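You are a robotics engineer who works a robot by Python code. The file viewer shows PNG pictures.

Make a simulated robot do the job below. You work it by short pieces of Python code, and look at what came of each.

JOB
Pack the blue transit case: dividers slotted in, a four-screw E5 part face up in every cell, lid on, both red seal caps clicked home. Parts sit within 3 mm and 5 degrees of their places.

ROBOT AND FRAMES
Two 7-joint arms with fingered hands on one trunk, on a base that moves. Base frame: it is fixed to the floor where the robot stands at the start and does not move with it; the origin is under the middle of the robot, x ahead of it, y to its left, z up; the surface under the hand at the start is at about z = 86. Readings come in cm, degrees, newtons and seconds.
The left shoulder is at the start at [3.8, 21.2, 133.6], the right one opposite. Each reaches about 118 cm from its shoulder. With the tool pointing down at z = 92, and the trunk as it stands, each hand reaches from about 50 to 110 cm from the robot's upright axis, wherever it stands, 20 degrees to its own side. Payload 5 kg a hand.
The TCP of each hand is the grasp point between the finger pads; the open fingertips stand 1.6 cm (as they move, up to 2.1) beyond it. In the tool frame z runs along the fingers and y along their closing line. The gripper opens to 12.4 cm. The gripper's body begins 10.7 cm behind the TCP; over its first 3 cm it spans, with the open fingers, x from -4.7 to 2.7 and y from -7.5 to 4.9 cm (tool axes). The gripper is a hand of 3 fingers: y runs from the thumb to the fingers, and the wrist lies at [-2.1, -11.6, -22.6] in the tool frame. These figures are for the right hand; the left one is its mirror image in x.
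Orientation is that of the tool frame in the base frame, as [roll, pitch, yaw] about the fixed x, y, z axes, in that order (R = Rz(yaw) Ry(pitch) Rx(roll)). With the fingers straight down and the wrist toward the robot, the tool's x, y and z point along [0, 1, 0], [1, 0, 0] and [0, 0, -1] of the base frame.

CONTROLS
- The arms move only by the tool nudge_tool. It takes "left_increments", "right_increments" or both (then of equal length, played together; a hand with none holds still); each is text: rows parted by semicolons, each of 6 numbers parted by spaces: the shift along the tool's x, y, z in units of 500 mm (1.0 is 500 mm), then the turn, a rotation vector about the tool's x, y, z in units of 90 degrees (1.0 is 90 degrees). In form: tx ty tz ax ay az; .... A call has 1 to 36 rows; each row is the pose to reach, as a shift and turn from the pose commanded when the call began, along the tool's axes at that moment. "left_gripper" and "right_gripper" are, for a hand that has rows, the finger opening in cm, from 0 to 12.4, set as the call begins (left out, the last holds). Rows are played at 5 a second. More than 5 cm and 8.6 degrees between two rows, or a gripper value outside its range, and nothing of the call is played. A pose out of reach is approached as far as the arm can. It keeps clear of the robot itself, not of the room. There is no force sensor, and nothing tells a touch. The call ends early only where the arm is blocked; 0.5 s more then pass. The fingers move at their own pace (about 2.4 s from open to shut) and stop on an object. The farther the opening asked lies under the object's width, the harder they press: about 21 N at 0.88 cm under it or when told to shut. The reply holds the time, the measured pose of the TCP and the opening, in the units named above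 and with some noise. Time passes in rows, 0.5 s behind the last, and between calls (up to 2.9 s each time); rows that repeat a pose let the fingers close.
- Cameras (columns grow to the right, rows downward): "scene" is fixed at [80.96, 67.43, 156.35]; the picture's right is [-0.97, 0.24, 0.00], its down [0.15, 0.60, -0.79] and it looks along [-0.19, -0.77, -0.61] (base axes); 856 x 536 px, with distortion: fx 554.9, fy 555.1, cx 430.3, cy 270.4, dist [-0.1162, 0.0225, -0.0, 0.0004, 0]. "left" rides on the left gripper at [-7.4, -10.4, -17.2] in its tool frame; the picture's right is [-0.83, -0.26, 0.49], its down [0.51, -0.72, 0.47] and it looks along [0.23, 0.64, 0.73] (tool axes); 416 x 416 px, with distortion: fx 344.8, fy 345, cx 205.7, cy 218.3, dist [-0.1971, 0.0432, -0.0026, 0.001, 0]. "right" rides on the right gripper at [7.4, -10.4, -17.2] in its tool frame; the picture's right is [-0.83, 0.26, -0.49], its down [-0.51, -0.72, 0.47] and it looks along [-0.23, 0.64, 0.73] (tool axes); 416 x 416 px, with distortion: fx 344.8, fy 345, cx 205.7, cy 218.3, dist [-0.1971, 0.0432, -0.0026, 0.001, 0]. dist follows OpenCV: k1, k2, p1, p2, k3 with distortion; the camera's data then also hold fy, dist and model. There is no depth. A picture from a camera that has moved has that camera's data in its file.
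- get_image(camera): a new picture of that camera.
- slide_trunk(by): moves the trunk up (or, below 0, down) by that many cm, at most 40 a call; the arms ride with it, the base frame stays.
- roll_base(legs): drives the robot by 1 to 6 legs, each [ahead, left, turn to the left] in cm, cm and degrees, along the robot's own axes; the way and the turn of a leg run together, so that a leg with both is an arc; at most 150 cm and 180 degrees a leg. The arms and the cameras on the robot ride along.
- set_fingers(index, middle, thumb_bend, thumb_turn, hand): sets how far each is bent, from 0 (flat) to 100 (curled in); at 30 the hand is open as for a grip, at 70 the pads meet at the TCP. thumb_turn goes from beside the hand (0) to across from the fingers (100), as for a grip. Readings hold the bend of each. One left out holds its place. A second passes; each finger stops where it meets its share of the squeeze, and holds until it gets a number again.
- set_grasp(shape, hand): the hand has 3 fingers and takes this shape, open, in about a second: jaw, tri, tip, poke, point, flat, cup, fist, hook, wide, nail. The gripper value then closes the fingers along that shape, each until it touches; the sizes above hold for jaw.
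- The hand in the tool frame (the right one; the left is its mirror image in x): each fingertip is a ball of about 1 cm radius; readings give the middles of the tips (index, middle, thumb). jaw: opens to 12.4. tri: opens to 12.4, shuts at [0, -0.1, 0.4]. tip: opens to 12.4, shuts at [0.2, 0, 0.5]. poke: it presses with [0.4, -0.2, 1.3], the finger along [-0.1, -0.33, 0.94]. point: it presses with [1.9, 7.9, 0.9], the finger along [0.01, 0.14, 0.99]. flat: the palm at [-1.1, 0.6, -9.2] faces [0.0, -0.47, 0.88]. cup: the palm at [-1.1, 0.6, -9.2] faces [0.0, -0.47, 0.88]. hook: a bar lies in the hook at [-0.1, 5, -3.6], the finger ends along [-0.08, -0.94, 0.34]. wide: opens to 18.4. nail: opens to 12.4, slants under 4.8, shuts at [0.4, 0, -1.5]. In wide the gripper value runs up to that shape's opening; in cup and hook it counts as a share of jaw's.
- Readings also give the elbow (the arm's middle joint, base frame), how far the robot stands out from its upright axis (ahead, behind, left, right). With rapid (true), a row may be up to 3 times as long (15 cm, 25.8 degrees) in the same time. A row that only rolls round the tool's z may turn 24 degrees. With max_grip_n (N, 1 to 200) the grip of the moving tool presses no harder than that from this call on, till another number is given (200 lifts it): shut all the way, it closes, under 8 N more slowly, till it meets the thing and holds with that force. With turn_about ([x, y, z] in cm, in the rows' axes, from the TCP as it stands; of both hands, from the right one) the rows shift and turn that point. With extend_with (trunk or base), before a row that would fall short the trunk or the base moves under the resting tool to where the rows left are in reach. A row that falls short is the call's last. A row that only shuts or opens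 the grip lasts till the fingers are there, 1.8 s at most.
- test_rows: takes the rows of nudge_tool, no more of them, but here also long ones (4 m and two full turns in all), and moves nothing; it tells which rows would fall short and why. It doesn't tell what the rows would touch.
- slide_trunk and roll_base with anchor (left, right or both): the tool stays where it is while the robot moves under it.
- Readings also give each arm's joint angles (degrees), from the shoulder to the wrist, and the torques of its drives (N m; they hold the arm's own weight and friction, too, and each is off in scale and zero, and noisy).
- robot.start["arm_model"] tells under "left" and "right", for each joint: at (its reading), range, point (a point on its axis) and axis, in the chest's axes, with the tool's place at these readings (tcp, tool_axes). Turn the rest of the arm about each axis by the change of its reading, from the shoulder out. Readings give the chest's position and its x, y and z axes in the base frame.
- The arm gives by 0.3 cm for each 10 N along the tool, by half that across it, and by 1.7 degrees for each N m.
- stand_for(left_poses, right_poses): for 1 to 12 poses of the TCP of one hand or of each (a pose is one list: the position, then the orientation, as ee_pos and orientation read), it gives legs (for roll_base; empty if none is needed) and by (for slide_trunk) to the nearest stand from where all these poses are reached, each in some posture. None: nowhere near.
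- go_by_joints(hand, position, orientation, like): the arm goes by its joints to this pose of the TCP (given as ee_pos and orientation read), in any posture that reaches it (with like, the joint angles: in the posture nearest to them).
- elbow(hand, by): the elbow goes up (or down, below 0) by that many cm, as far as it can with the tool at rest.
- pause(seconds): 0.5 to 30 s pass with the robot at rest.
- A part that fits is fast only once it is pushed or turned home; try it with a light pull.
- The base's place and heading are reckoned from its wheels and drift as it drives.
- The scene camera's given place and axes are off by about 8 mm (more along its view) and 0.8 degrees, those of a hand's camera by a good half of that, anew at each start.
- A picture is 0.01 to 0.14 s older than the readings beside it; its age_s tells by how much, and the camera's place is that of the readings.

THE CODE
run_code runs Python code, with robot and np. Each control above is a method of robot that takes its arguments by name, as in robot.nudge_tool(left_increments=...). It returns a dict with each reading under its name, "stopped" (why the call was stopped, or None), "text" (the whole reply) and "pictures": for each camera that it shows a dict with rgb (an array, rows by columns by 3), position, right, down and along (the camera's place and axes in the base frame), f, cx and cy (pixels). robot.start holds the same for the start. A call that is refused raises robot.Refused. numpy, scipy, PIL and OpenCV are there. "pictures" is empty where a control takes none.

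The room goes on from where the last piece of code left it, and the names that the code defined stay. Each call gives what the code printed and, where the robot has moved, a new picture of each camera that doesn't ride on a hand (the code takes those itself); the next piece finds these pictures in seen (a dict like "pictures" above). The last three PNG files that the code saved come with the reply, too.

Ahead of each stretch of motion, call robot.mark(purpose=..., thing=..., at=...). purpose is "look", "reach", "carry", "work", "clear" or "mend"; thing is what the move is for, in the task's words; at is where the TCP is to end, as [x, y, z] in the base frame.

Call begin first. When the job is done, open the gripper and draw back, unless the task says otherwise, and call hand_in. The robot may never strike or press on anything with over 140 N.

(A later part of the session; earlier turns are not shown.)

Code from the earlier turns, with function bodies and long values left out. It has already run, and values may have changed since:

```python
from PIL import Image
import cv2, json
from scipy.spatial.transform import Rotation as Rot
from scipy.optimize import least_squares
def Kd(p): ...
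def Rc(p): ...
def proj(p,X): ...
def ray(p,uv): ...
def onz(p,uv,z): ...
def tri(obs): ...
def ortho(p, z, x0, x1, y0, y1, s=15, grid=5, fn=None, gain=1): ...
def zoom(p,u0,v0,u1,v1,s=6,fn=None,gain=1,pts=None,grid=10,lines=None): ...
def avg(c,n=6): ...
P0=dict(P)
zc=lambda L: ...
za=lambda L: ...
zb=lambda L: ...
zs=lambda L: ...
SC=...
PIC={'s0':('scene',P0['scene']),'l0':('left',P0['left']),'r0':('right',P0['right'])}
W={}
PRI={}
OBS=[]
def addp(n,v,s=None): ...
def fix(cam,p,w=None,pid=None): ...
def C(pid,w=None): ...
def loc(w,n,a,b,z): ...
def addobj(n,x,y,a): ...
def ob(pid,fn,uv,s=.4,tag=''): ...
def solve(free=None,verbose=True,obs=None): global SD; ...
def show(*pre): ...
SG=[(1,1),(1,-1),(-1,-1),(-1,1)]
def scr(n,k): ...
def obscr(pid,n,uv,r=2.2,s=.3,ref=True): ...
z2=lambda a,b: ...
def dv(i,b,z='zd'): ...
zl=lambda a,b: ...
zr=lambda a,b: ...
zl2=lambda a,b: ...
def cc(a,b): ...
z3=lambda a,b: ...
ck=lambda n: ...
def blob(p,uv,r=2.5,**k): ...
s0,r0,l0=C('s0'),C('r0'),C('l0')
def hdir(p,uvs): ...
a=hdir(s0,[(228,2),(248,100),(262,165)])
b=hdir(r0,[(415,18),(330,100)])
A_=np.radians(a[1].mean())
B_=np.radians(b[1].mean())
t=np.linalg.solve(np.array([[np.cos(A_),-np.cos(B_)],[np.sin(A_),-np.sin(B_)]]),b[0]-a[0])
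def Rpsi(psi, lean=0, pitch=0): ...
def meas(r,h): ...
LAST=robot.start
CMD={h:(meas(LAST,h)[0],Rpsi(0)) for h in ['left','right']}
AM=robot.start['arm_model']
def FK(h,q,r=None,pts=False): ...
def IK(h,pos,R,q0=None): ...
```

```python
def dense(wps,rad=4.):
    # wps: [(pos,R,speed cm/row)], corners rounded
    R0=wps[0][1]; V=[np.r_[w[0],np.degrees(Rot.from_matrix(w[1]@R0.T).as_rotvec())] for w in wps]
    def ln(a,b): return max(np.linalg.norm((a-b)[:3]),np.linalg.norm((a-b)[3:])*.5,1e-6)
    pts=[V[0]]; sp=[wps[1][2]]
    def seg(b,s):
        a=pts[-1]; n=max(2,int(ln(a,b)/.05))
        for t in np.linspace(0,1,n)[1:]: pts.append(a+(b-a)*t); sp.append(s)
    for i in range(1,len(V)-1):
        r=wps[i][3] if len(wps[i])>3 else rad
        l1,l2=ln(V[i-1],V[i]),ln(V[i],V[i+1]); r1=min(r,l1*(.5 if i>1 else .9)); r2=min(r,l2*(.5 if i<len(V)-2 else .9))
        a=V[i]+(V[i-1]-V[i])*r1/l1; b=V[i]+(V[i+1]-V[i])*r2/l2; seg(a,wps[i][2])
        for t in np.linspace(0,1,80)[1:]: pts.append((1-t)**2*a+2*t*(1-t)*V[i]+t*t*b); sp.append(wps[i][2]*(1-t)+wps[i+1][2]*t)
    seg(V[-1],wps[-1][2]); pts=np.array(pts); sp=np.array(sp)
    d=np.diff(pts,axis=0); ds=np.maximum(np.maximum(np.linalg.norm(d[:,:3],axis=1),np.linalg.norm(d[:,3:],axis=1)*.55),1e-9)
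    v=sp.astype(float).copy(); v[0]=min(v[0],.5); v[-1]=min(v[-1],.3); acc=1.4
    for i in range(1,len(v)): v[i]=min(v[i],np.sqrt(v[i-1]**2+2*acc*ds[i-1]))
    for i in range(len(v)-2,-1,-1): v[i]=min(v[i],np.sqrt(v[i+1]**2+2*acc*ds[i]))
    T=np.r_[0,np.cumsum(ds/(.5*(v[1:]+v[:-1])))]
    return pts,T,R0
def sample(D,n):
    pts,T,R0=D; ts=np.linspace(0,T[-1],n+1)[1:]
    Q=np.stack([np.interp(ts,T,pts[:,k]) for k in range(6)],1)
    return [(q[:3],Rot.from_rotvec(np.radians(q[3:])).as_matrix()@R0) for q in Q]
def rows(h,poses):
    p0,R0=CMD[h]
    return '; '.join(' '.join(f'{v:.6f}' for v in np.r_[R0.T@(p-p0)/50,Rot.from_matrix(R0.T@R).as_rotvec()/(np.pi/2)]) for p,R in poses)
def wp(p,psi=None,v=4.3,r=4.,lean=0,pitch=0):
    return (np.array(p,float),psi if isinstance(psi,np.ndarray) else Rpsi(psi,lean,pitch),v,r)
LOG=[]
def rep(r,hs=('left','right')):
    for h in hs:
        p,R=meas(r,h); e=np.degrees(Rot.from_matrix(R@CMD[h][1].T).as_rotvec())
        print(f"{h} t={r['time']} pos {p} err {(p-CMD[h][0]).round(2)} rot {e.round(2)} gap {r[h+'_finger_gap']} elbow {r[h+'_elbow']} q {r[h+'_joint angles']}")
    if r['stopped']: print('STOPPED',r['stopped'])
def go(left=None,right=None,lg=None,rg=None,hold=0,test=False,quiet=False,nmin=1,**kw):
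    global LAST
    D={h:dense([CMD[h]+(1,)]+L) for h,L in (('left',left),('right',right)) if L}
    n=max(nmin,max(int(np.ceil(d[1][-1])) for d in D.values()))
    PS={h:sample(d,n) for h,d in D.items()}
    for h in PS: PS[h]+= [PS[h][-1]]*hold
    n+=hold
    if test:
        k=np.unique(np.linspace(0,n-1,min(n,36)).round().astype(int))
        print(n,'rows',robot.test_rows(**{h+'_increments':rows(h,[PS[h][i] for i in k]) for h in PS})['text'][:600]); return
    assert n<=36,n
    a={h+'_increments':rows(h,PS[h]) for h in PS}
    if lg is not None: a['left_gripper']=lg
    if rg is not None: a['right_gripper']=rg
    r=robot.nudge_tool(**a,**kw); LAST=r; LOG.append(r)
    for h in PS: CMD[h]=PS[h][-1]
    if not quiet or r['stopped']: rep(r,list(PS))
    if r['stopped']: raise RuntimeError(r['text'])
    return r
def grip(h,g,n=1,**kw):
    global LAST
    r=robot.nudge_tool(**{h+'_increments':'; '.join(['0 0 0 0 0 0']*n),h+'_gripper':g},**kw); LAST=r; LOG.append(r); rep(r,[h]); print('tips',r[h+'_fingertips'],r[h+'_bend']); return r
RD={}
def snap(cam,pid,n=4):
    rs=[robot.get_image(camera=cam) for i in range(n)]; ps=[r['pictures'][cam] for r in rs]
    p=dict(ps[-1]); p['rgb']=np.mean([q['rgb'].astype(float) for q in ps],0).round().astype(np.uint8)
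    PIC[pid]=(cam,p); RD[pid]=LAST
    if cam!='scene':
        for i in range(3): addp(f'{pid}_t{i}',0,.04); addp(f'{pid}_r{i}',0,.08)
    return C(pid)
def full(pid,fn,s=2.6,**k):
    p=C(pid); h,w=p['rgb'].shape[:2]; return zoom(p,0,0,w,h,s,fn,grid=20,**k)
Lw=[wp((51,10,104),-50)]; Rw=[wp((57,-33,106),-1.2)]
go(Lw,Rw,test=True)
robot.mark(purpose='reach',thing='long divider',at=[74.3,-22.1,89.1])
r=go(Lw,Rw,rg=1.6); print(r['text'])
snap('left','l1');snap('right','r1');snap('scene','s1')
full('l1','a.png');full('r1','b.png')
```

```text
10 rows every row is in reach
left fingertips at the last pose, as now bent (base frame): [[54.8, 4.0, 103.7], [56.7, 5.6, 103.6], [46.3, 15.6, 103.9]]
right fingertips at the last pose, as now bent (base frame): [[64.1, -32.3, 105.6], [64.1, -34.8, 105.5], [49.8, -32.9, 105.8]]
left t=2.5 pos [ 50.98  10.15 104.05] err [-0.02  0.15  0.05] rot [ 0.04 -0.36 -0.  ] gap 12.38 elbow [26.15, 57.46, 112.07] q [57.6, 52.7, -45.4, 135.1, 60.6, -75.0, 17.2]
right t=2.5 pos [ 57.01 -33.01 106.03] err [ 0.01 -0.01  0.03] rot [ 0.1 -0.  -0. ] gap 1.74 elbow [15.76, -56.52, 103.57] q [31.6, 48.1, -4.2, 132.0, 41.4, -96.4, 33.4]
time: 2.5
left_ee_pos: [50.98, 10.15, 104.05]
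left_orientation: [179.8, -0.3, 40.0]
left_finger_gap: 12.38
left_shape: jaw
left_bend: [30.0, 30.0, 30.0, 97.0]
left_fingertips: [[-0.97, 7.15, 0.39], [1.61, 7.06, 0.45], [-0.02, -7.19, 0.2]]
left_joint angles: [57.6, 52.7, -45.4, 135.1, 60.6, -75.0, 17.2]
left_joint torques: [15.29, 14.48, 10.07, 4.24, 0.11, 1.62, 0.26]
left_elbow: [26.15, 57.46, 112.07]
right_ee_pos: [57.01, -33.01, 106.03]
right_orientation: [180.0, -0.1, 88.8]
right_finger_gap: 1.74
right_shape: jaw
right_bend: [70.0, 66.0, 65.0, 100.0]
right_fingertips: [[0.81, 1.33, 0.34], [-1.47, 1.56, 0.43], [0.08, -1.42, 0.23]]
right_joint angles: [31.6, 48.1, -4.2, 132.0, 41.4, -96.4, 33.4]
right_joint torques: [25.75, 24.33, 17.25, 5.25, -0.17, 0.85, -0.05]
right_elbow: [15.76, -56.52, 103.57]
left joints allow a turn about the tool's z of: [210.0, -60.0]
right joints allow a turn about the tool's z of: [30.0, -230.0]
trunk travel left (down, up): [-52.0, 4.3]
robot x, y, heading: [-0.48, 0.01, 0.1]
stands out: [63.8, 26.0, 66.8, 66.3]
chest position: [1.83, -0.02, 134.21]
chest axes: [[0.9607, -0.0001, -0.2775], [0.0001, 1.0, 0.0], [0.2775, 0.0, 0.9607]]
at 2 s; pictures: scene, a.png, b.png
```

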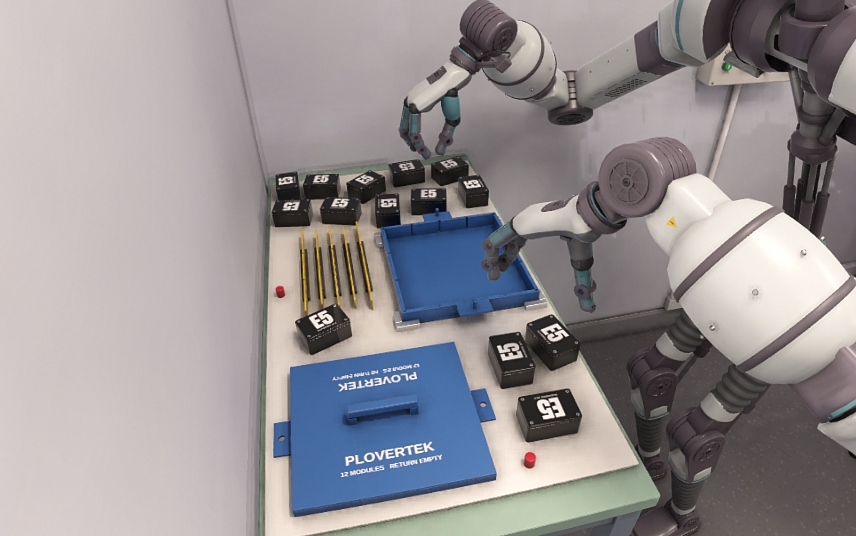

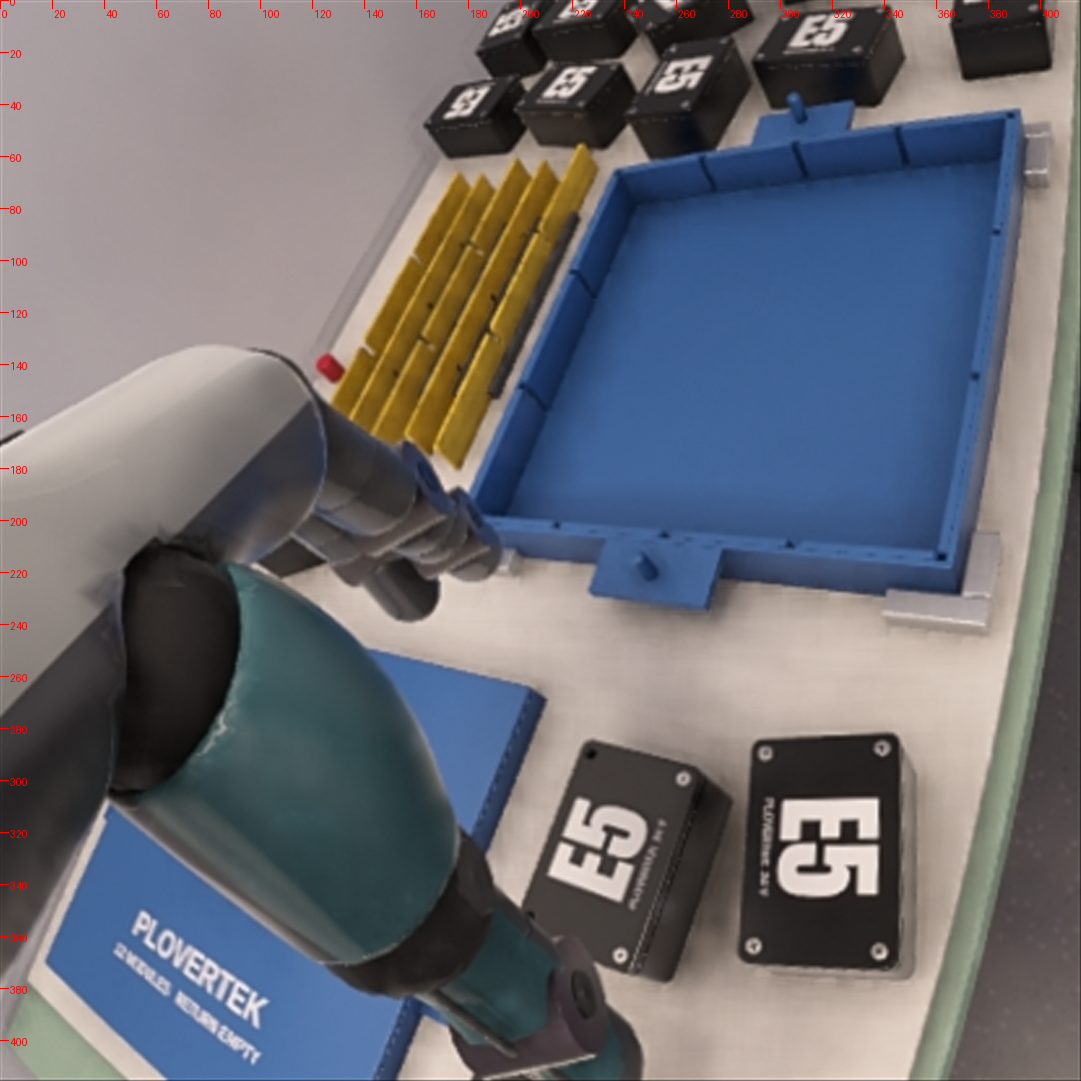

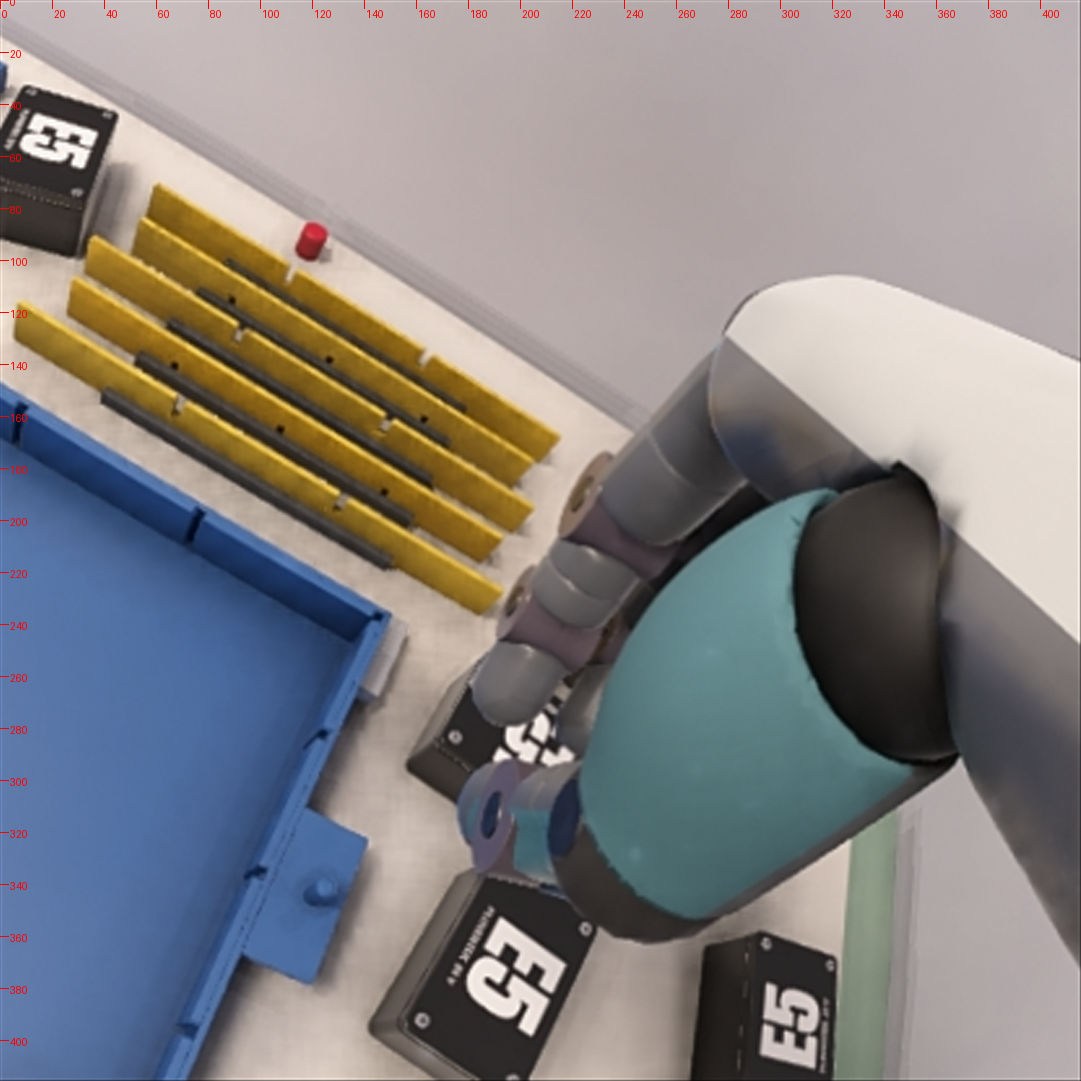

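```python
zoom(C('l1'),215,25,405,125,7.5,'a.png',gain=1.4)
zoom(C('l1'),175,130,395,250,6.5,'b.png',gain=1.4)
zoom(C('r1'),0,60,225,250,6,'c.png',gain=1.3)
```

```text
at 2 s; pictures: a.png, b.png, c.png
```

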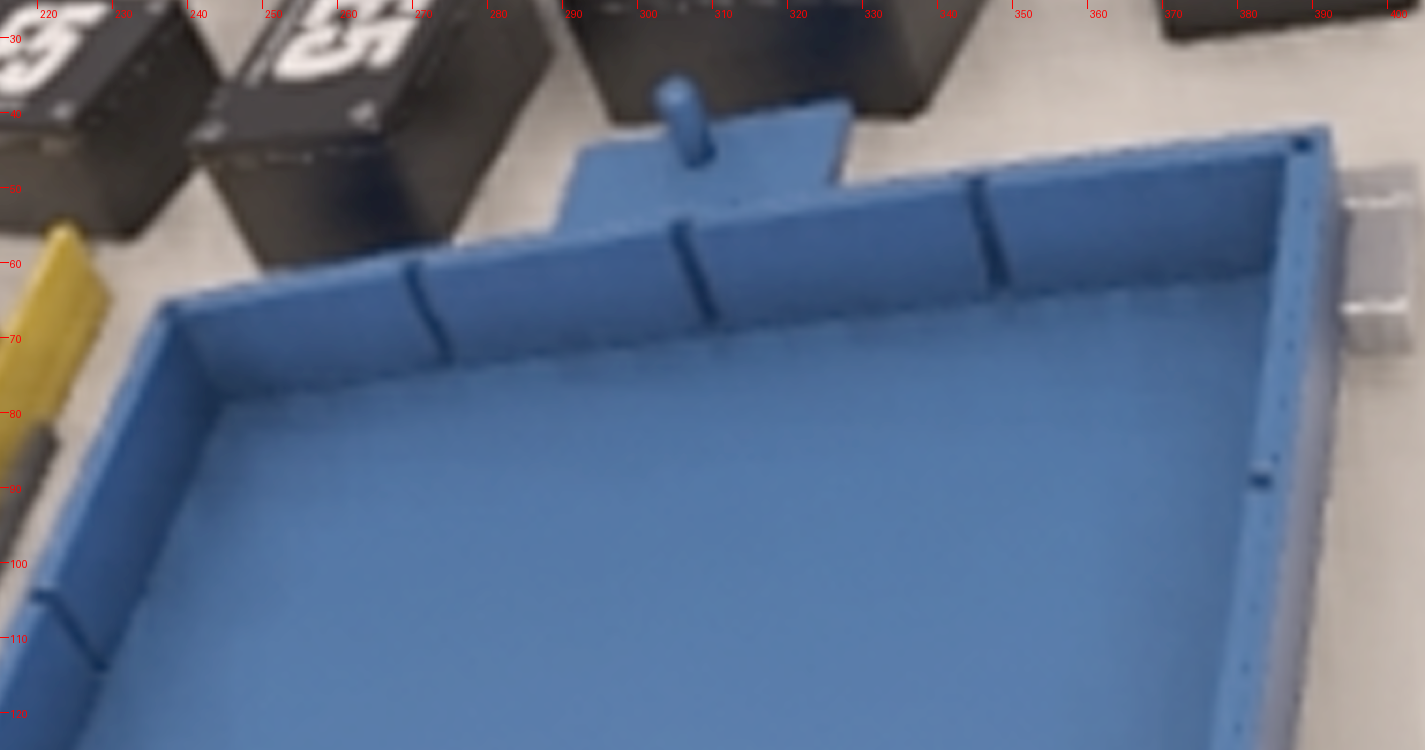

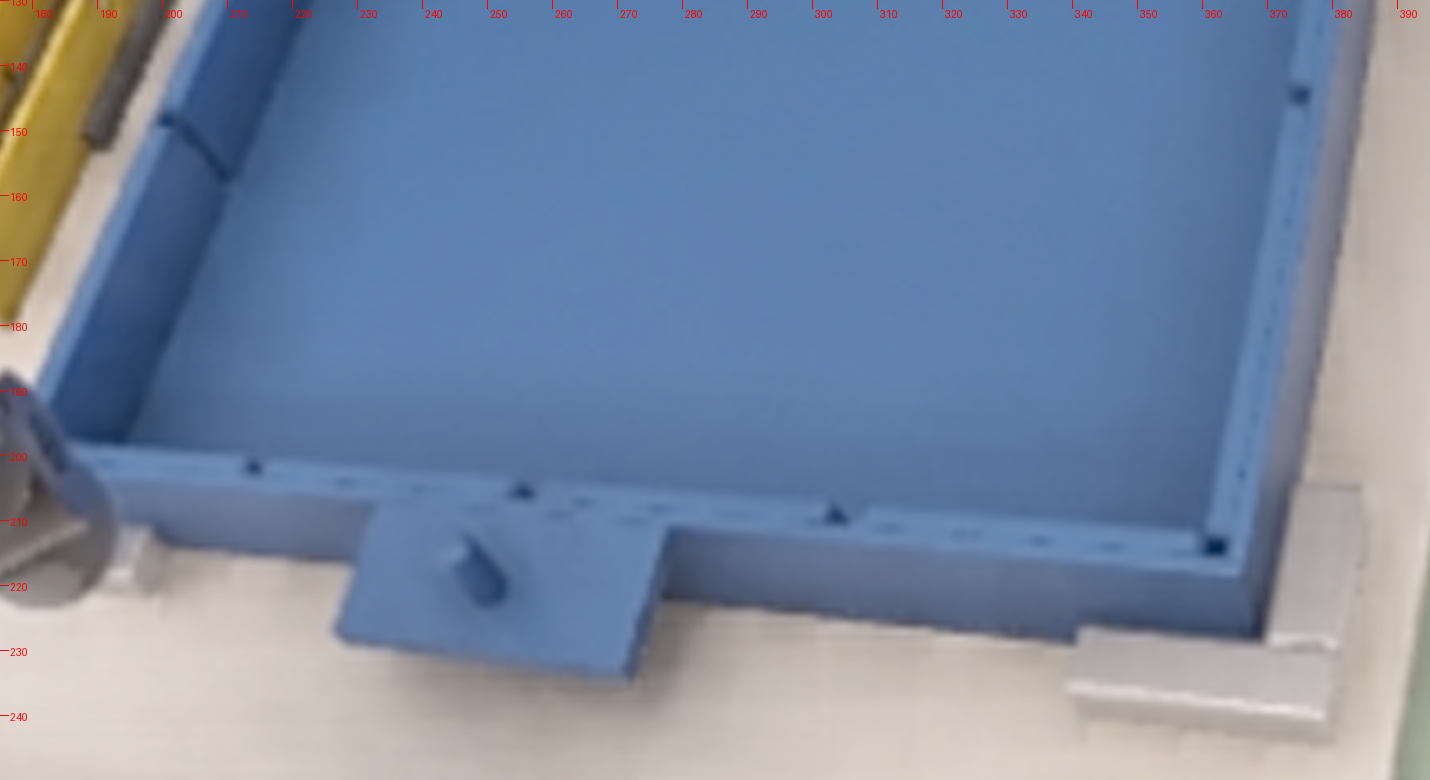

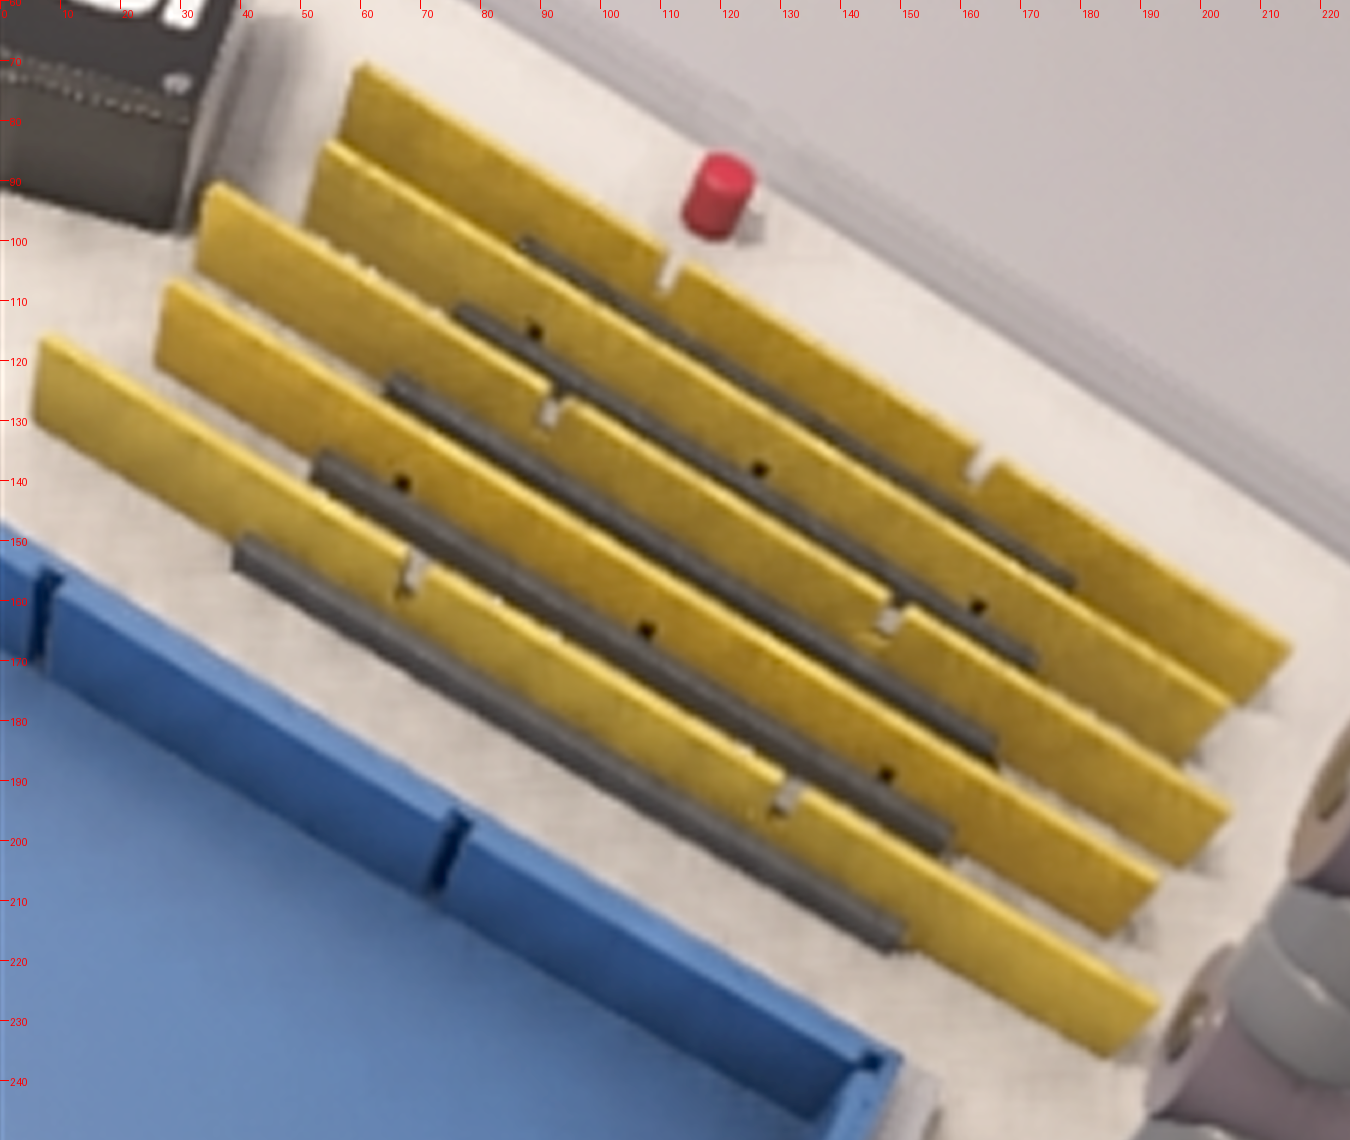

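```python
def tips(pid,h):
    r=RD[pid]; p,R=meas(r,h); return p+np.array(r[h+'_fingertips'])@R.T
def circ(p,c,r=1.):
    v=c-p['position']; v/=np.linalg.norm(v); a=np.cross(v,[0,0,1.]); a/=np.linalg.norm(a); b=np.cross(v,a)
    return [c+r*(a*np.cos(t)+b*np.sin(t)) for t in np.linspace(0,2*np.pi,25)]
zoom(C('r1'),55,215,255,416,6,'a.png',gain=1.4,lines=[circ(C('r1'),t) for t in tips('r1','right')])
zoom(C('s1'),385,70,485,170,10,'b.png',gain=1.3,lines=[circ(C('s1'),t) for t in tips('r1','right')])
zoom(C('l1'),130,160,360,416,5,'c.png',gain=1.3,lines=[circ(C('l1'),t) for t in tips('l1','left')])
```

```text
at 2 s; pictures: a.png, b.png, c.png
```

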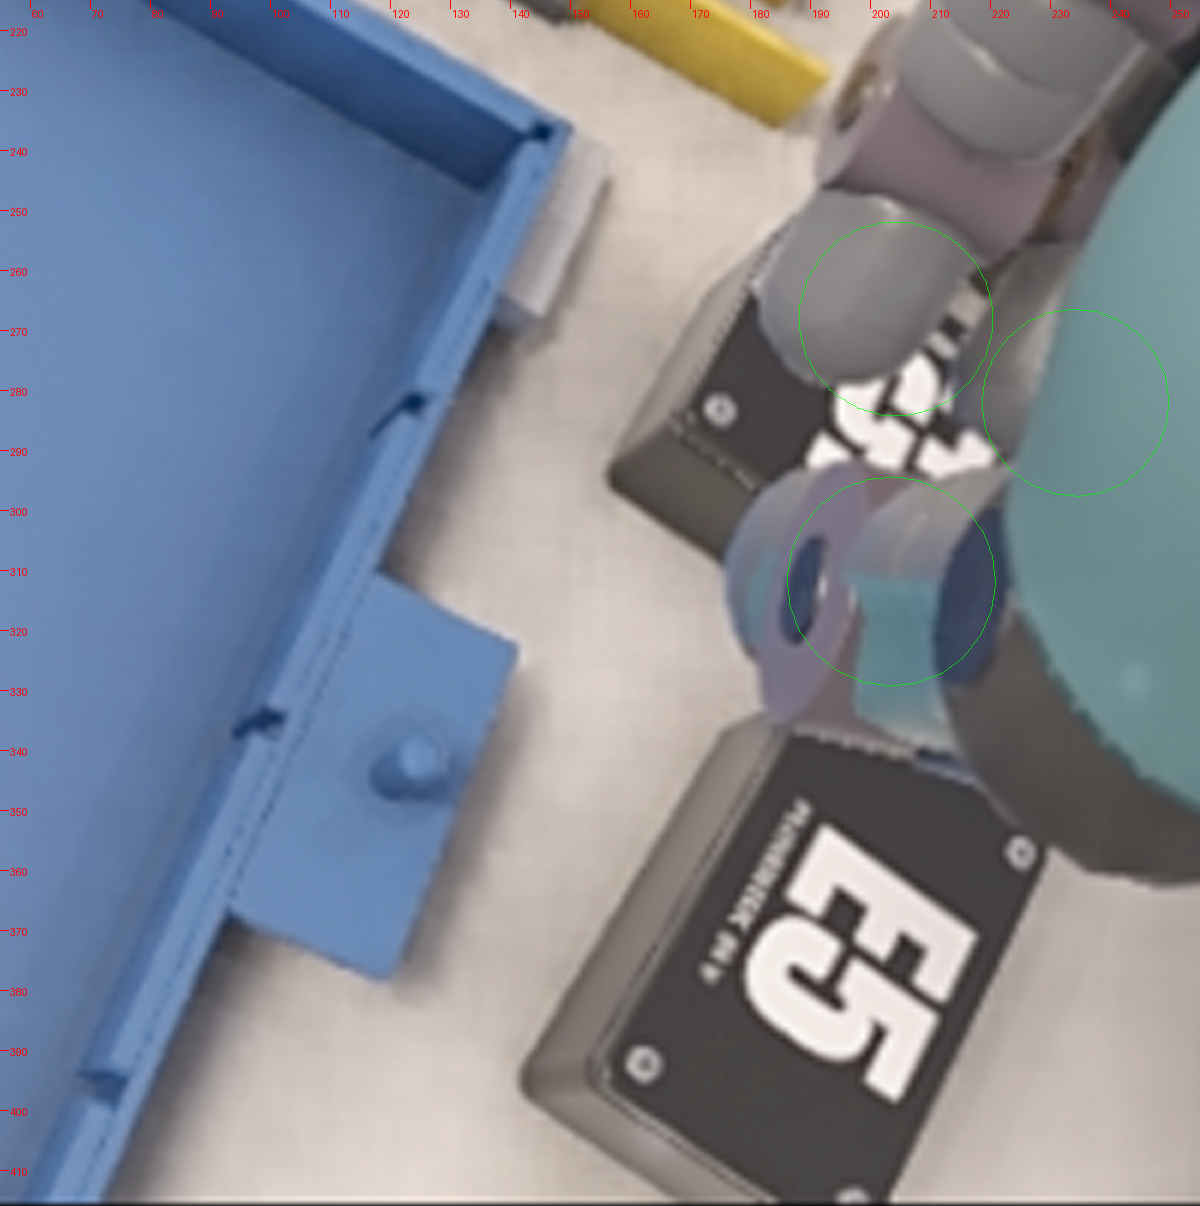

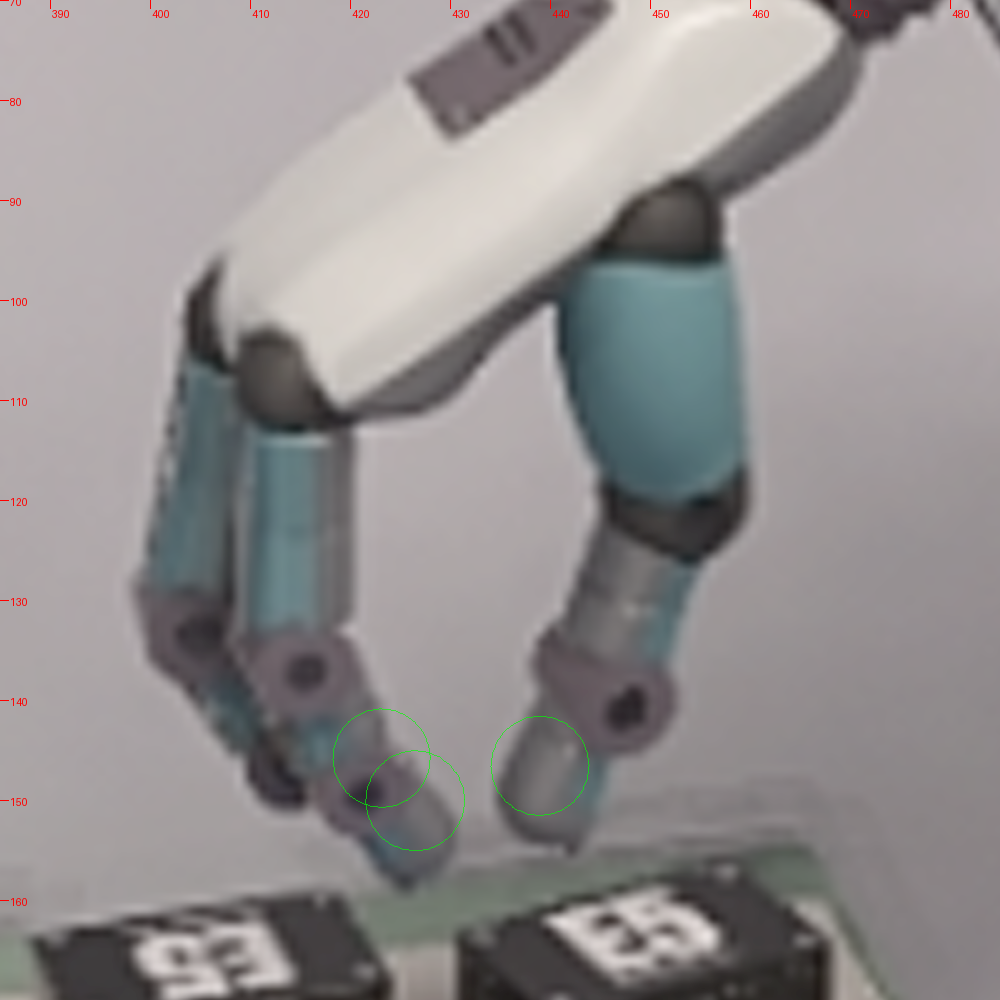

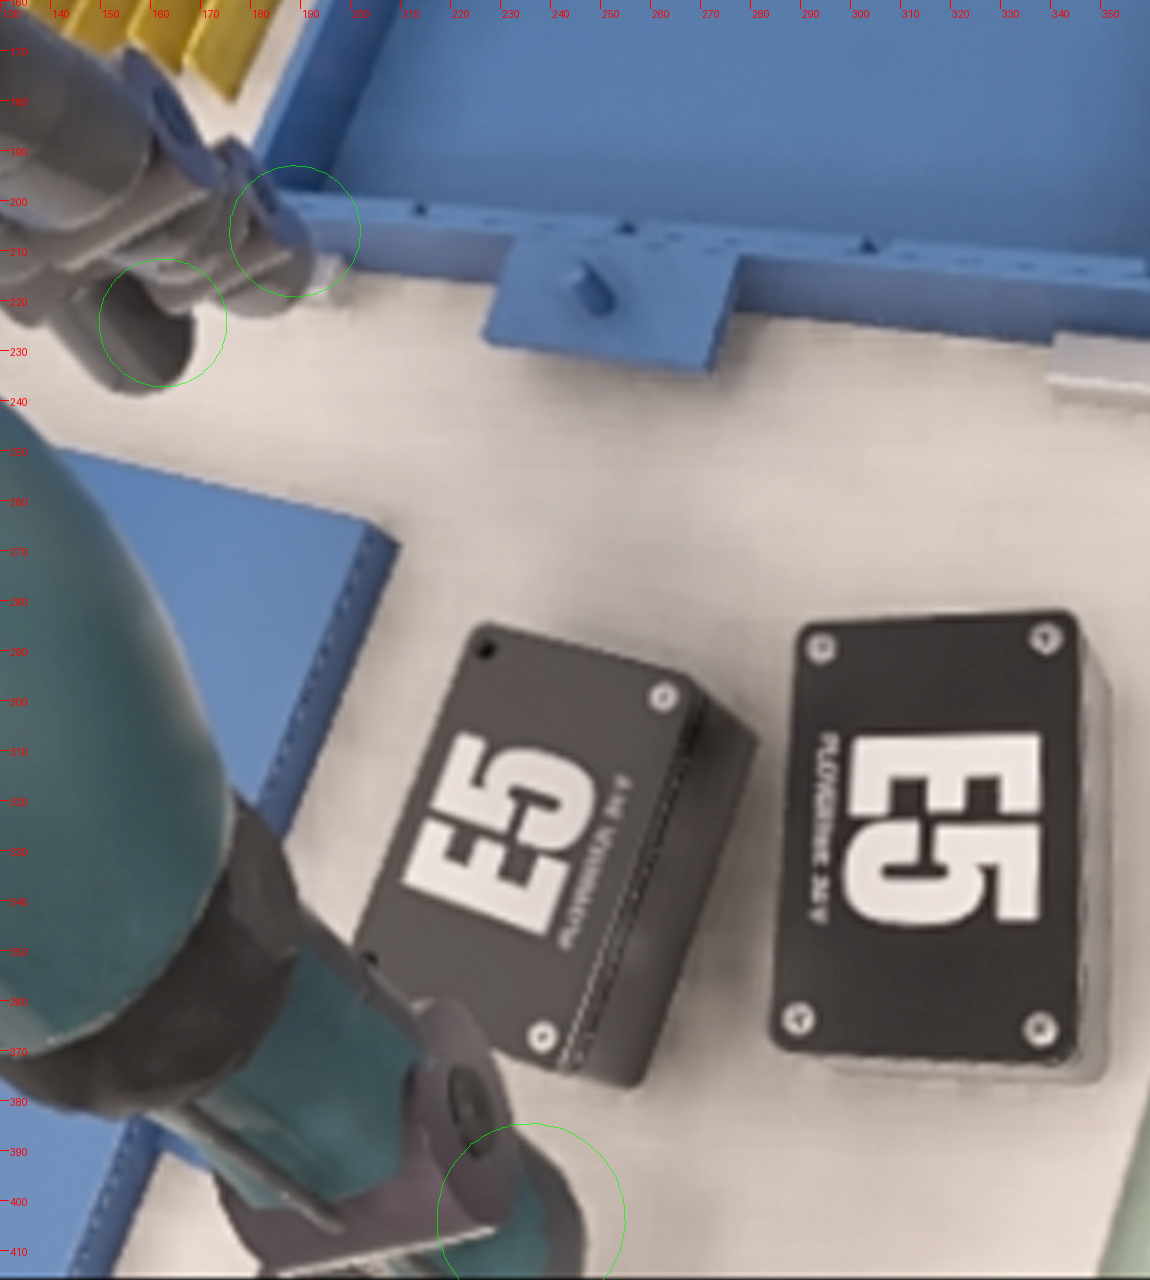

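```python
def Z(u0,v0,s): return lambda a,b:(u0+a/s,v0+b/s)
addp('tw',.55,.2); addp('pin',15.4,1); addp('zp',91.3,1); addp('tab',16.8,1); addp('tabw',3,.5); addp('zf',86.8,1)
def gy(i,s): return lambda w: loc(w,'case',i*w['px'],s*(w['hy']-w['tw']),w['zc'])   # grooves in the +-y walls
def gx(s,j): return lambda w: loc(w,'case',s*(w['hx']-w['tw']),j*.5*w['py'],w['zc'])
def gc(a,b): return lambda w: loc(w,'case',a*(w['hx']-w['tw']),b*(w['hy']-w['tw']),w['zc'])
def tb(a,b): return lambda w: loc(w,'case',a*w['tabw'],b*w['tab'],w['zc'])
def pn(b): return lambda w: loc(w,'case',0,b*w['pin'],w['zp'])
def addl(pid,z,L,s=.45):
    for k,(fn,q) in enumerate(L): ob(pid,fn,z(*q),s,f'm{q}')
addl('l1',Z(215,25,7.5),[(cc(1,-1),(162,302)),(cc(-1,-1),(1329,126)),(gc(-1,-1),(1301,144)),(gy(1,-1),(411,264)),(gy(0,-1),(680,224)),(gy(-1,-1),(975,181)),(gx(-1,-1),(1259,480)),(gx(1,-1),(42,596)),(tb(1,-1),(578,150)),(tb(-1,-1),(852,100)),(pn(-1),(675,89))])
addl('l1',Z(175,130,6.5),[(gx(1,1),(168,119)),(gx(-1,1),(1299,94)),(gy(1,1),(253,465)),(gy(0,1),(522,489)),(gy(-1,1),(836,513)),(gc(-1,1),(1214,546)),(cc(-1,1),(1240,574)),(tb(1,1),(333,636)),(tb(-1,1),(630,680)),(pn(1),(459,549))])
z=Z(0,60,6)
addl('r1',z,[(dv(4,1),(360,63)),(dv(3,1),(329,141)),(dv(2,1),(212,183)),(dv(1,1),(170,278)),(dv(0,1),(44,335)),(dv(4,-1),(1294,648)),(dv(3,-1),(1234,706)),(dv(2,-1),(1231,812)),(dv(1,-1),(1162,879)),(dv(0,-1),(1162,1002)),
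 (dv(4,.5),(677,256)),(dv(2,.5),(558,393)),(dv(0,.5),(417,558)),(dv(4,-.5),(989,453)),(dv(2,-.5),(899,602)),(dv(0,-.5),(794,784)),(ck('cap1'),(727,170)),(gx(1,1),(50,578)),(gx(1,-1),(460,820)),(gc(1,-1),(872,1060)),(cc(1,-1),(904,1056))])
addl('r1',z,[(dv(0,1,'zt'),(34,421)),(dv(1,1,'zt'),(154,360)),(dv(2,1,'zt'),(195,264)),(dv(0,-1,'zt'),(1110,1060)),(dv(1,-1,'zt'),(1113,938)),(dv(2,-1,'zt'),(1183,870))],1.)
z=Z(55,215,6)
addl('r1',z,[(gy(1,-1),(412,402)),(gy(0,-1),(266,718)),(gy(-1,-1),(103,1083)),(tb(1,-1),(520,648)),(tb(-1,-1),(388,982)),(pn(-1),(421,757))],.6)
addl('s0',z3,[(gy(1,-1),(358,237)),(gy(0,-1),(552,211)),(gy(-1,-1),(744,185)),(gx(1,-1),(202,435)),(gx(1,1),(251,626)),(gx(-1,1),(1124,496)),(gx(-1,-1),(1025,321)),(gc(-1,1),(1231,696)),(gc(1,1),(309,838)),(gy(-1,1),(1015,729)),(pn(-1),(537,128)),(tb(-1,-1),(622,146)),(tb(1,1),(700,881)),(tb(-1,1),(936,840))])
addl('l0',zl2,[(gc(1,1),(565,773)),(gy(1,1),(661,1052))]); addl('r0',zr,[(gc(1,-1),(254,711)),(gy(1,-1),(105,859))])
for n,L in {'A':[(1020,852),(644,1063)],'B':[(720,409)]}.items():
    for q in L: obscr('r1',n,z(*q),r=3.2)
for q in [(766,943),(831,964)]: obscr('r1','F',Z(0,0,2.6)(*q),r=2.6)
for q in [(31,91),(107,114),(77,191)]: obscr('r1','J',Z(0,0,2.6)(*q),r=2.2)
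z=Z(130,160,5)
for q in [(821,647),(1045,638),(1040,1029),(798,1019)]: obscr('l1','K',z(*q),r=3.5)
for n,q in [('C',(61,111)),('B',(207,131)),('B',(363,112))]: obscr('l1',n,Z(215,25,7.5)(*q),ref=False,s=.45)
def obtip(pid,h,k,uv,s): 
    X=tips(pid,h)[k]; ob(pid,lambda w,X=X:X,uv,s,f'tip{k}')
RD['s1']=RD['r1']
obtip('r1','right',0,(195.5,265),1.3); obtip('r1','right',2,(192.3,311.5),3)
obtip('l1','left',1,(157.4,227.4),1.3); obtip('l1','left',0,(181.6,211.2),1.3); obtip('l1','left',2,(229,407),3)
obtip('s1','right',0,(426.2,153.3),.6); obtip('s1','right',2,(439.5,149.7),.6)
for pid in ['l0','r0']:
    for i in range(3): addp(f'{pid}_t{i}',0,.04); addp(f'{pid}_r{i}',0,.08)
solve(); show('scene','left','right'); show('z','sa','sb','Ll','Ls','p','h','case','cap','t'); show('d')
```

```text
s0 71 rms 0.29; l0 26 rms 0.32; r0 54 rms 0.22; l1 31 rms 0.52; r1 43 rms 0.52; s1 2 rms 0.42; 
worst [('r1', 'tip2', [2.6, -2.9]), ('l1', 'tip1', [-0.0, 1.7]), ('l1', 'tip0', [1.6, -0.1]), ('l1', 'm(836, 513)', [1.5, 0.4]), ('l1', 'tip2', [-0.8, -1.3]), ('r1', 'm(1110, 1060)', [-0.6, -1.0])]
scene_t0=0.55±0.21, scene_r0=-0.51±0.07, scene_t1=-0.06±0.14, scene_r1=-0.91±0.11, scene_t2=0.64±0.21, scene_r2=0.59±0.07, left_t0=0.32±0.09, left_r0=0.02±0.11, left_t1=-0.40±0.09, left_r1=0.15±0.12, left_t2=-1.08±0.11, left_r2=0.18±0.10, right_t0=0.53±0.09, right_r0=-0.24±0.10, right_t1=0.03±0.08, right_r1=0.21±0.11, right_t2=0.41±0.10, right_r2=0.36±0.10
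zs=90.93±0.09, sa=3.48±0.01, sb=2.13±0.01, zt=86.88±0.12, zd=89.50±0.09, Ll=13.36±0.03, Ls=12.36±0.03, py=8.81±0.03, px=6.10±0.03, case_x=56.65±0.06, case_y=-17.40±0.06, case_a=-1.38±0.10, hx=12.71±0.03, hy=13.71±0.03, zc=90.11±0.09, cap1_x=90.96±0.12, cap1_y=-18.10±0.10, cap1_a=-0.00±30.00, zk=88.63±0.12, tw=0.45±0.02, pin=15.41±0.05, zp=91.82±0.10, tab=16.64±0.04, tabw=3.03±0.03, zf=86.80±1.00
d0_x=74.10±0.08, d0_y=-22.78±0.07, d0_a=-1.20±0.18, d1_x=77.08±0.08, d1_y=-22.86±0.08, d1_a=-1.25±0.21, d2_x=80.08±0.08, d2_y=-22.90±0.08, d2_a=-1.46±0.20, d3_x=83.06±0.09, d3_y=-23.01±0.08, d3_a=-1.53±0.21, d4_x=86.03±0.09, d4_y=-23.06±0.08, d4_a=-1.43±0.19
at 2 s; pictures: none, as the robot has not moved
```

```python
r=go(right=[wp((74.05,-22.8,97),-1.35,r=5),wp((74.05,-22.8,92.6),-1.35,v=3)])
print(r['right_fingertips'],r['stands out'])
snap('right','r2');snap('left','l2');snap('scene','s2')
def dlines(i):
    n=f'd{i}'; L=W['Ll'] if i%2==0 else W['Ls']
    return [[loc(W,n,0,L,W['zt']),loc(W,n,0,L,W['zd']),loc(W,n,0,-L,W['zd']),loc(W,n,0,-L,W['zt'])]]
ln=sum([dlines(i) for i in range(5)],[])
zoom(C('r2'),0,100,416,416,3.2,'a.png',lines=ln+[circ(C('r2'),t,.9) for t in tips('r2','right')],gain=1.2,grid=20)
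zoom(C('s2'),290,180,410,320,8,'b.png',lines=[circ(C('s2'),t,.9) for t in tips('r2','right')],gain=1.2)
zoom(C('l2'),110,30,260,190,7,'c.png',lines=[circ(C('l2'),t,.9) for t in tips('r2','right')],gain=1.2)
```

```text
right t=4.8 pos [ 74.06 -22.87  92.58] err [ 0.01 -0.07 -0.02] rot [ 0.1  -0.    0.25] gap 1.42 elbow [26.51, -45.24, 98.96] q [44.6, 31.5, -25.2, 105.4, 23.6, -83.5, 30.5]
[[0.81, 1.7, 0.47], [-1.45, 1.84, 0.49], [-0.01, -1.92, 0.44]] [80.8, 26.0, 66.8, 54.2]
at 5 s; pictures: scene, a.png, b.png, c.png
```

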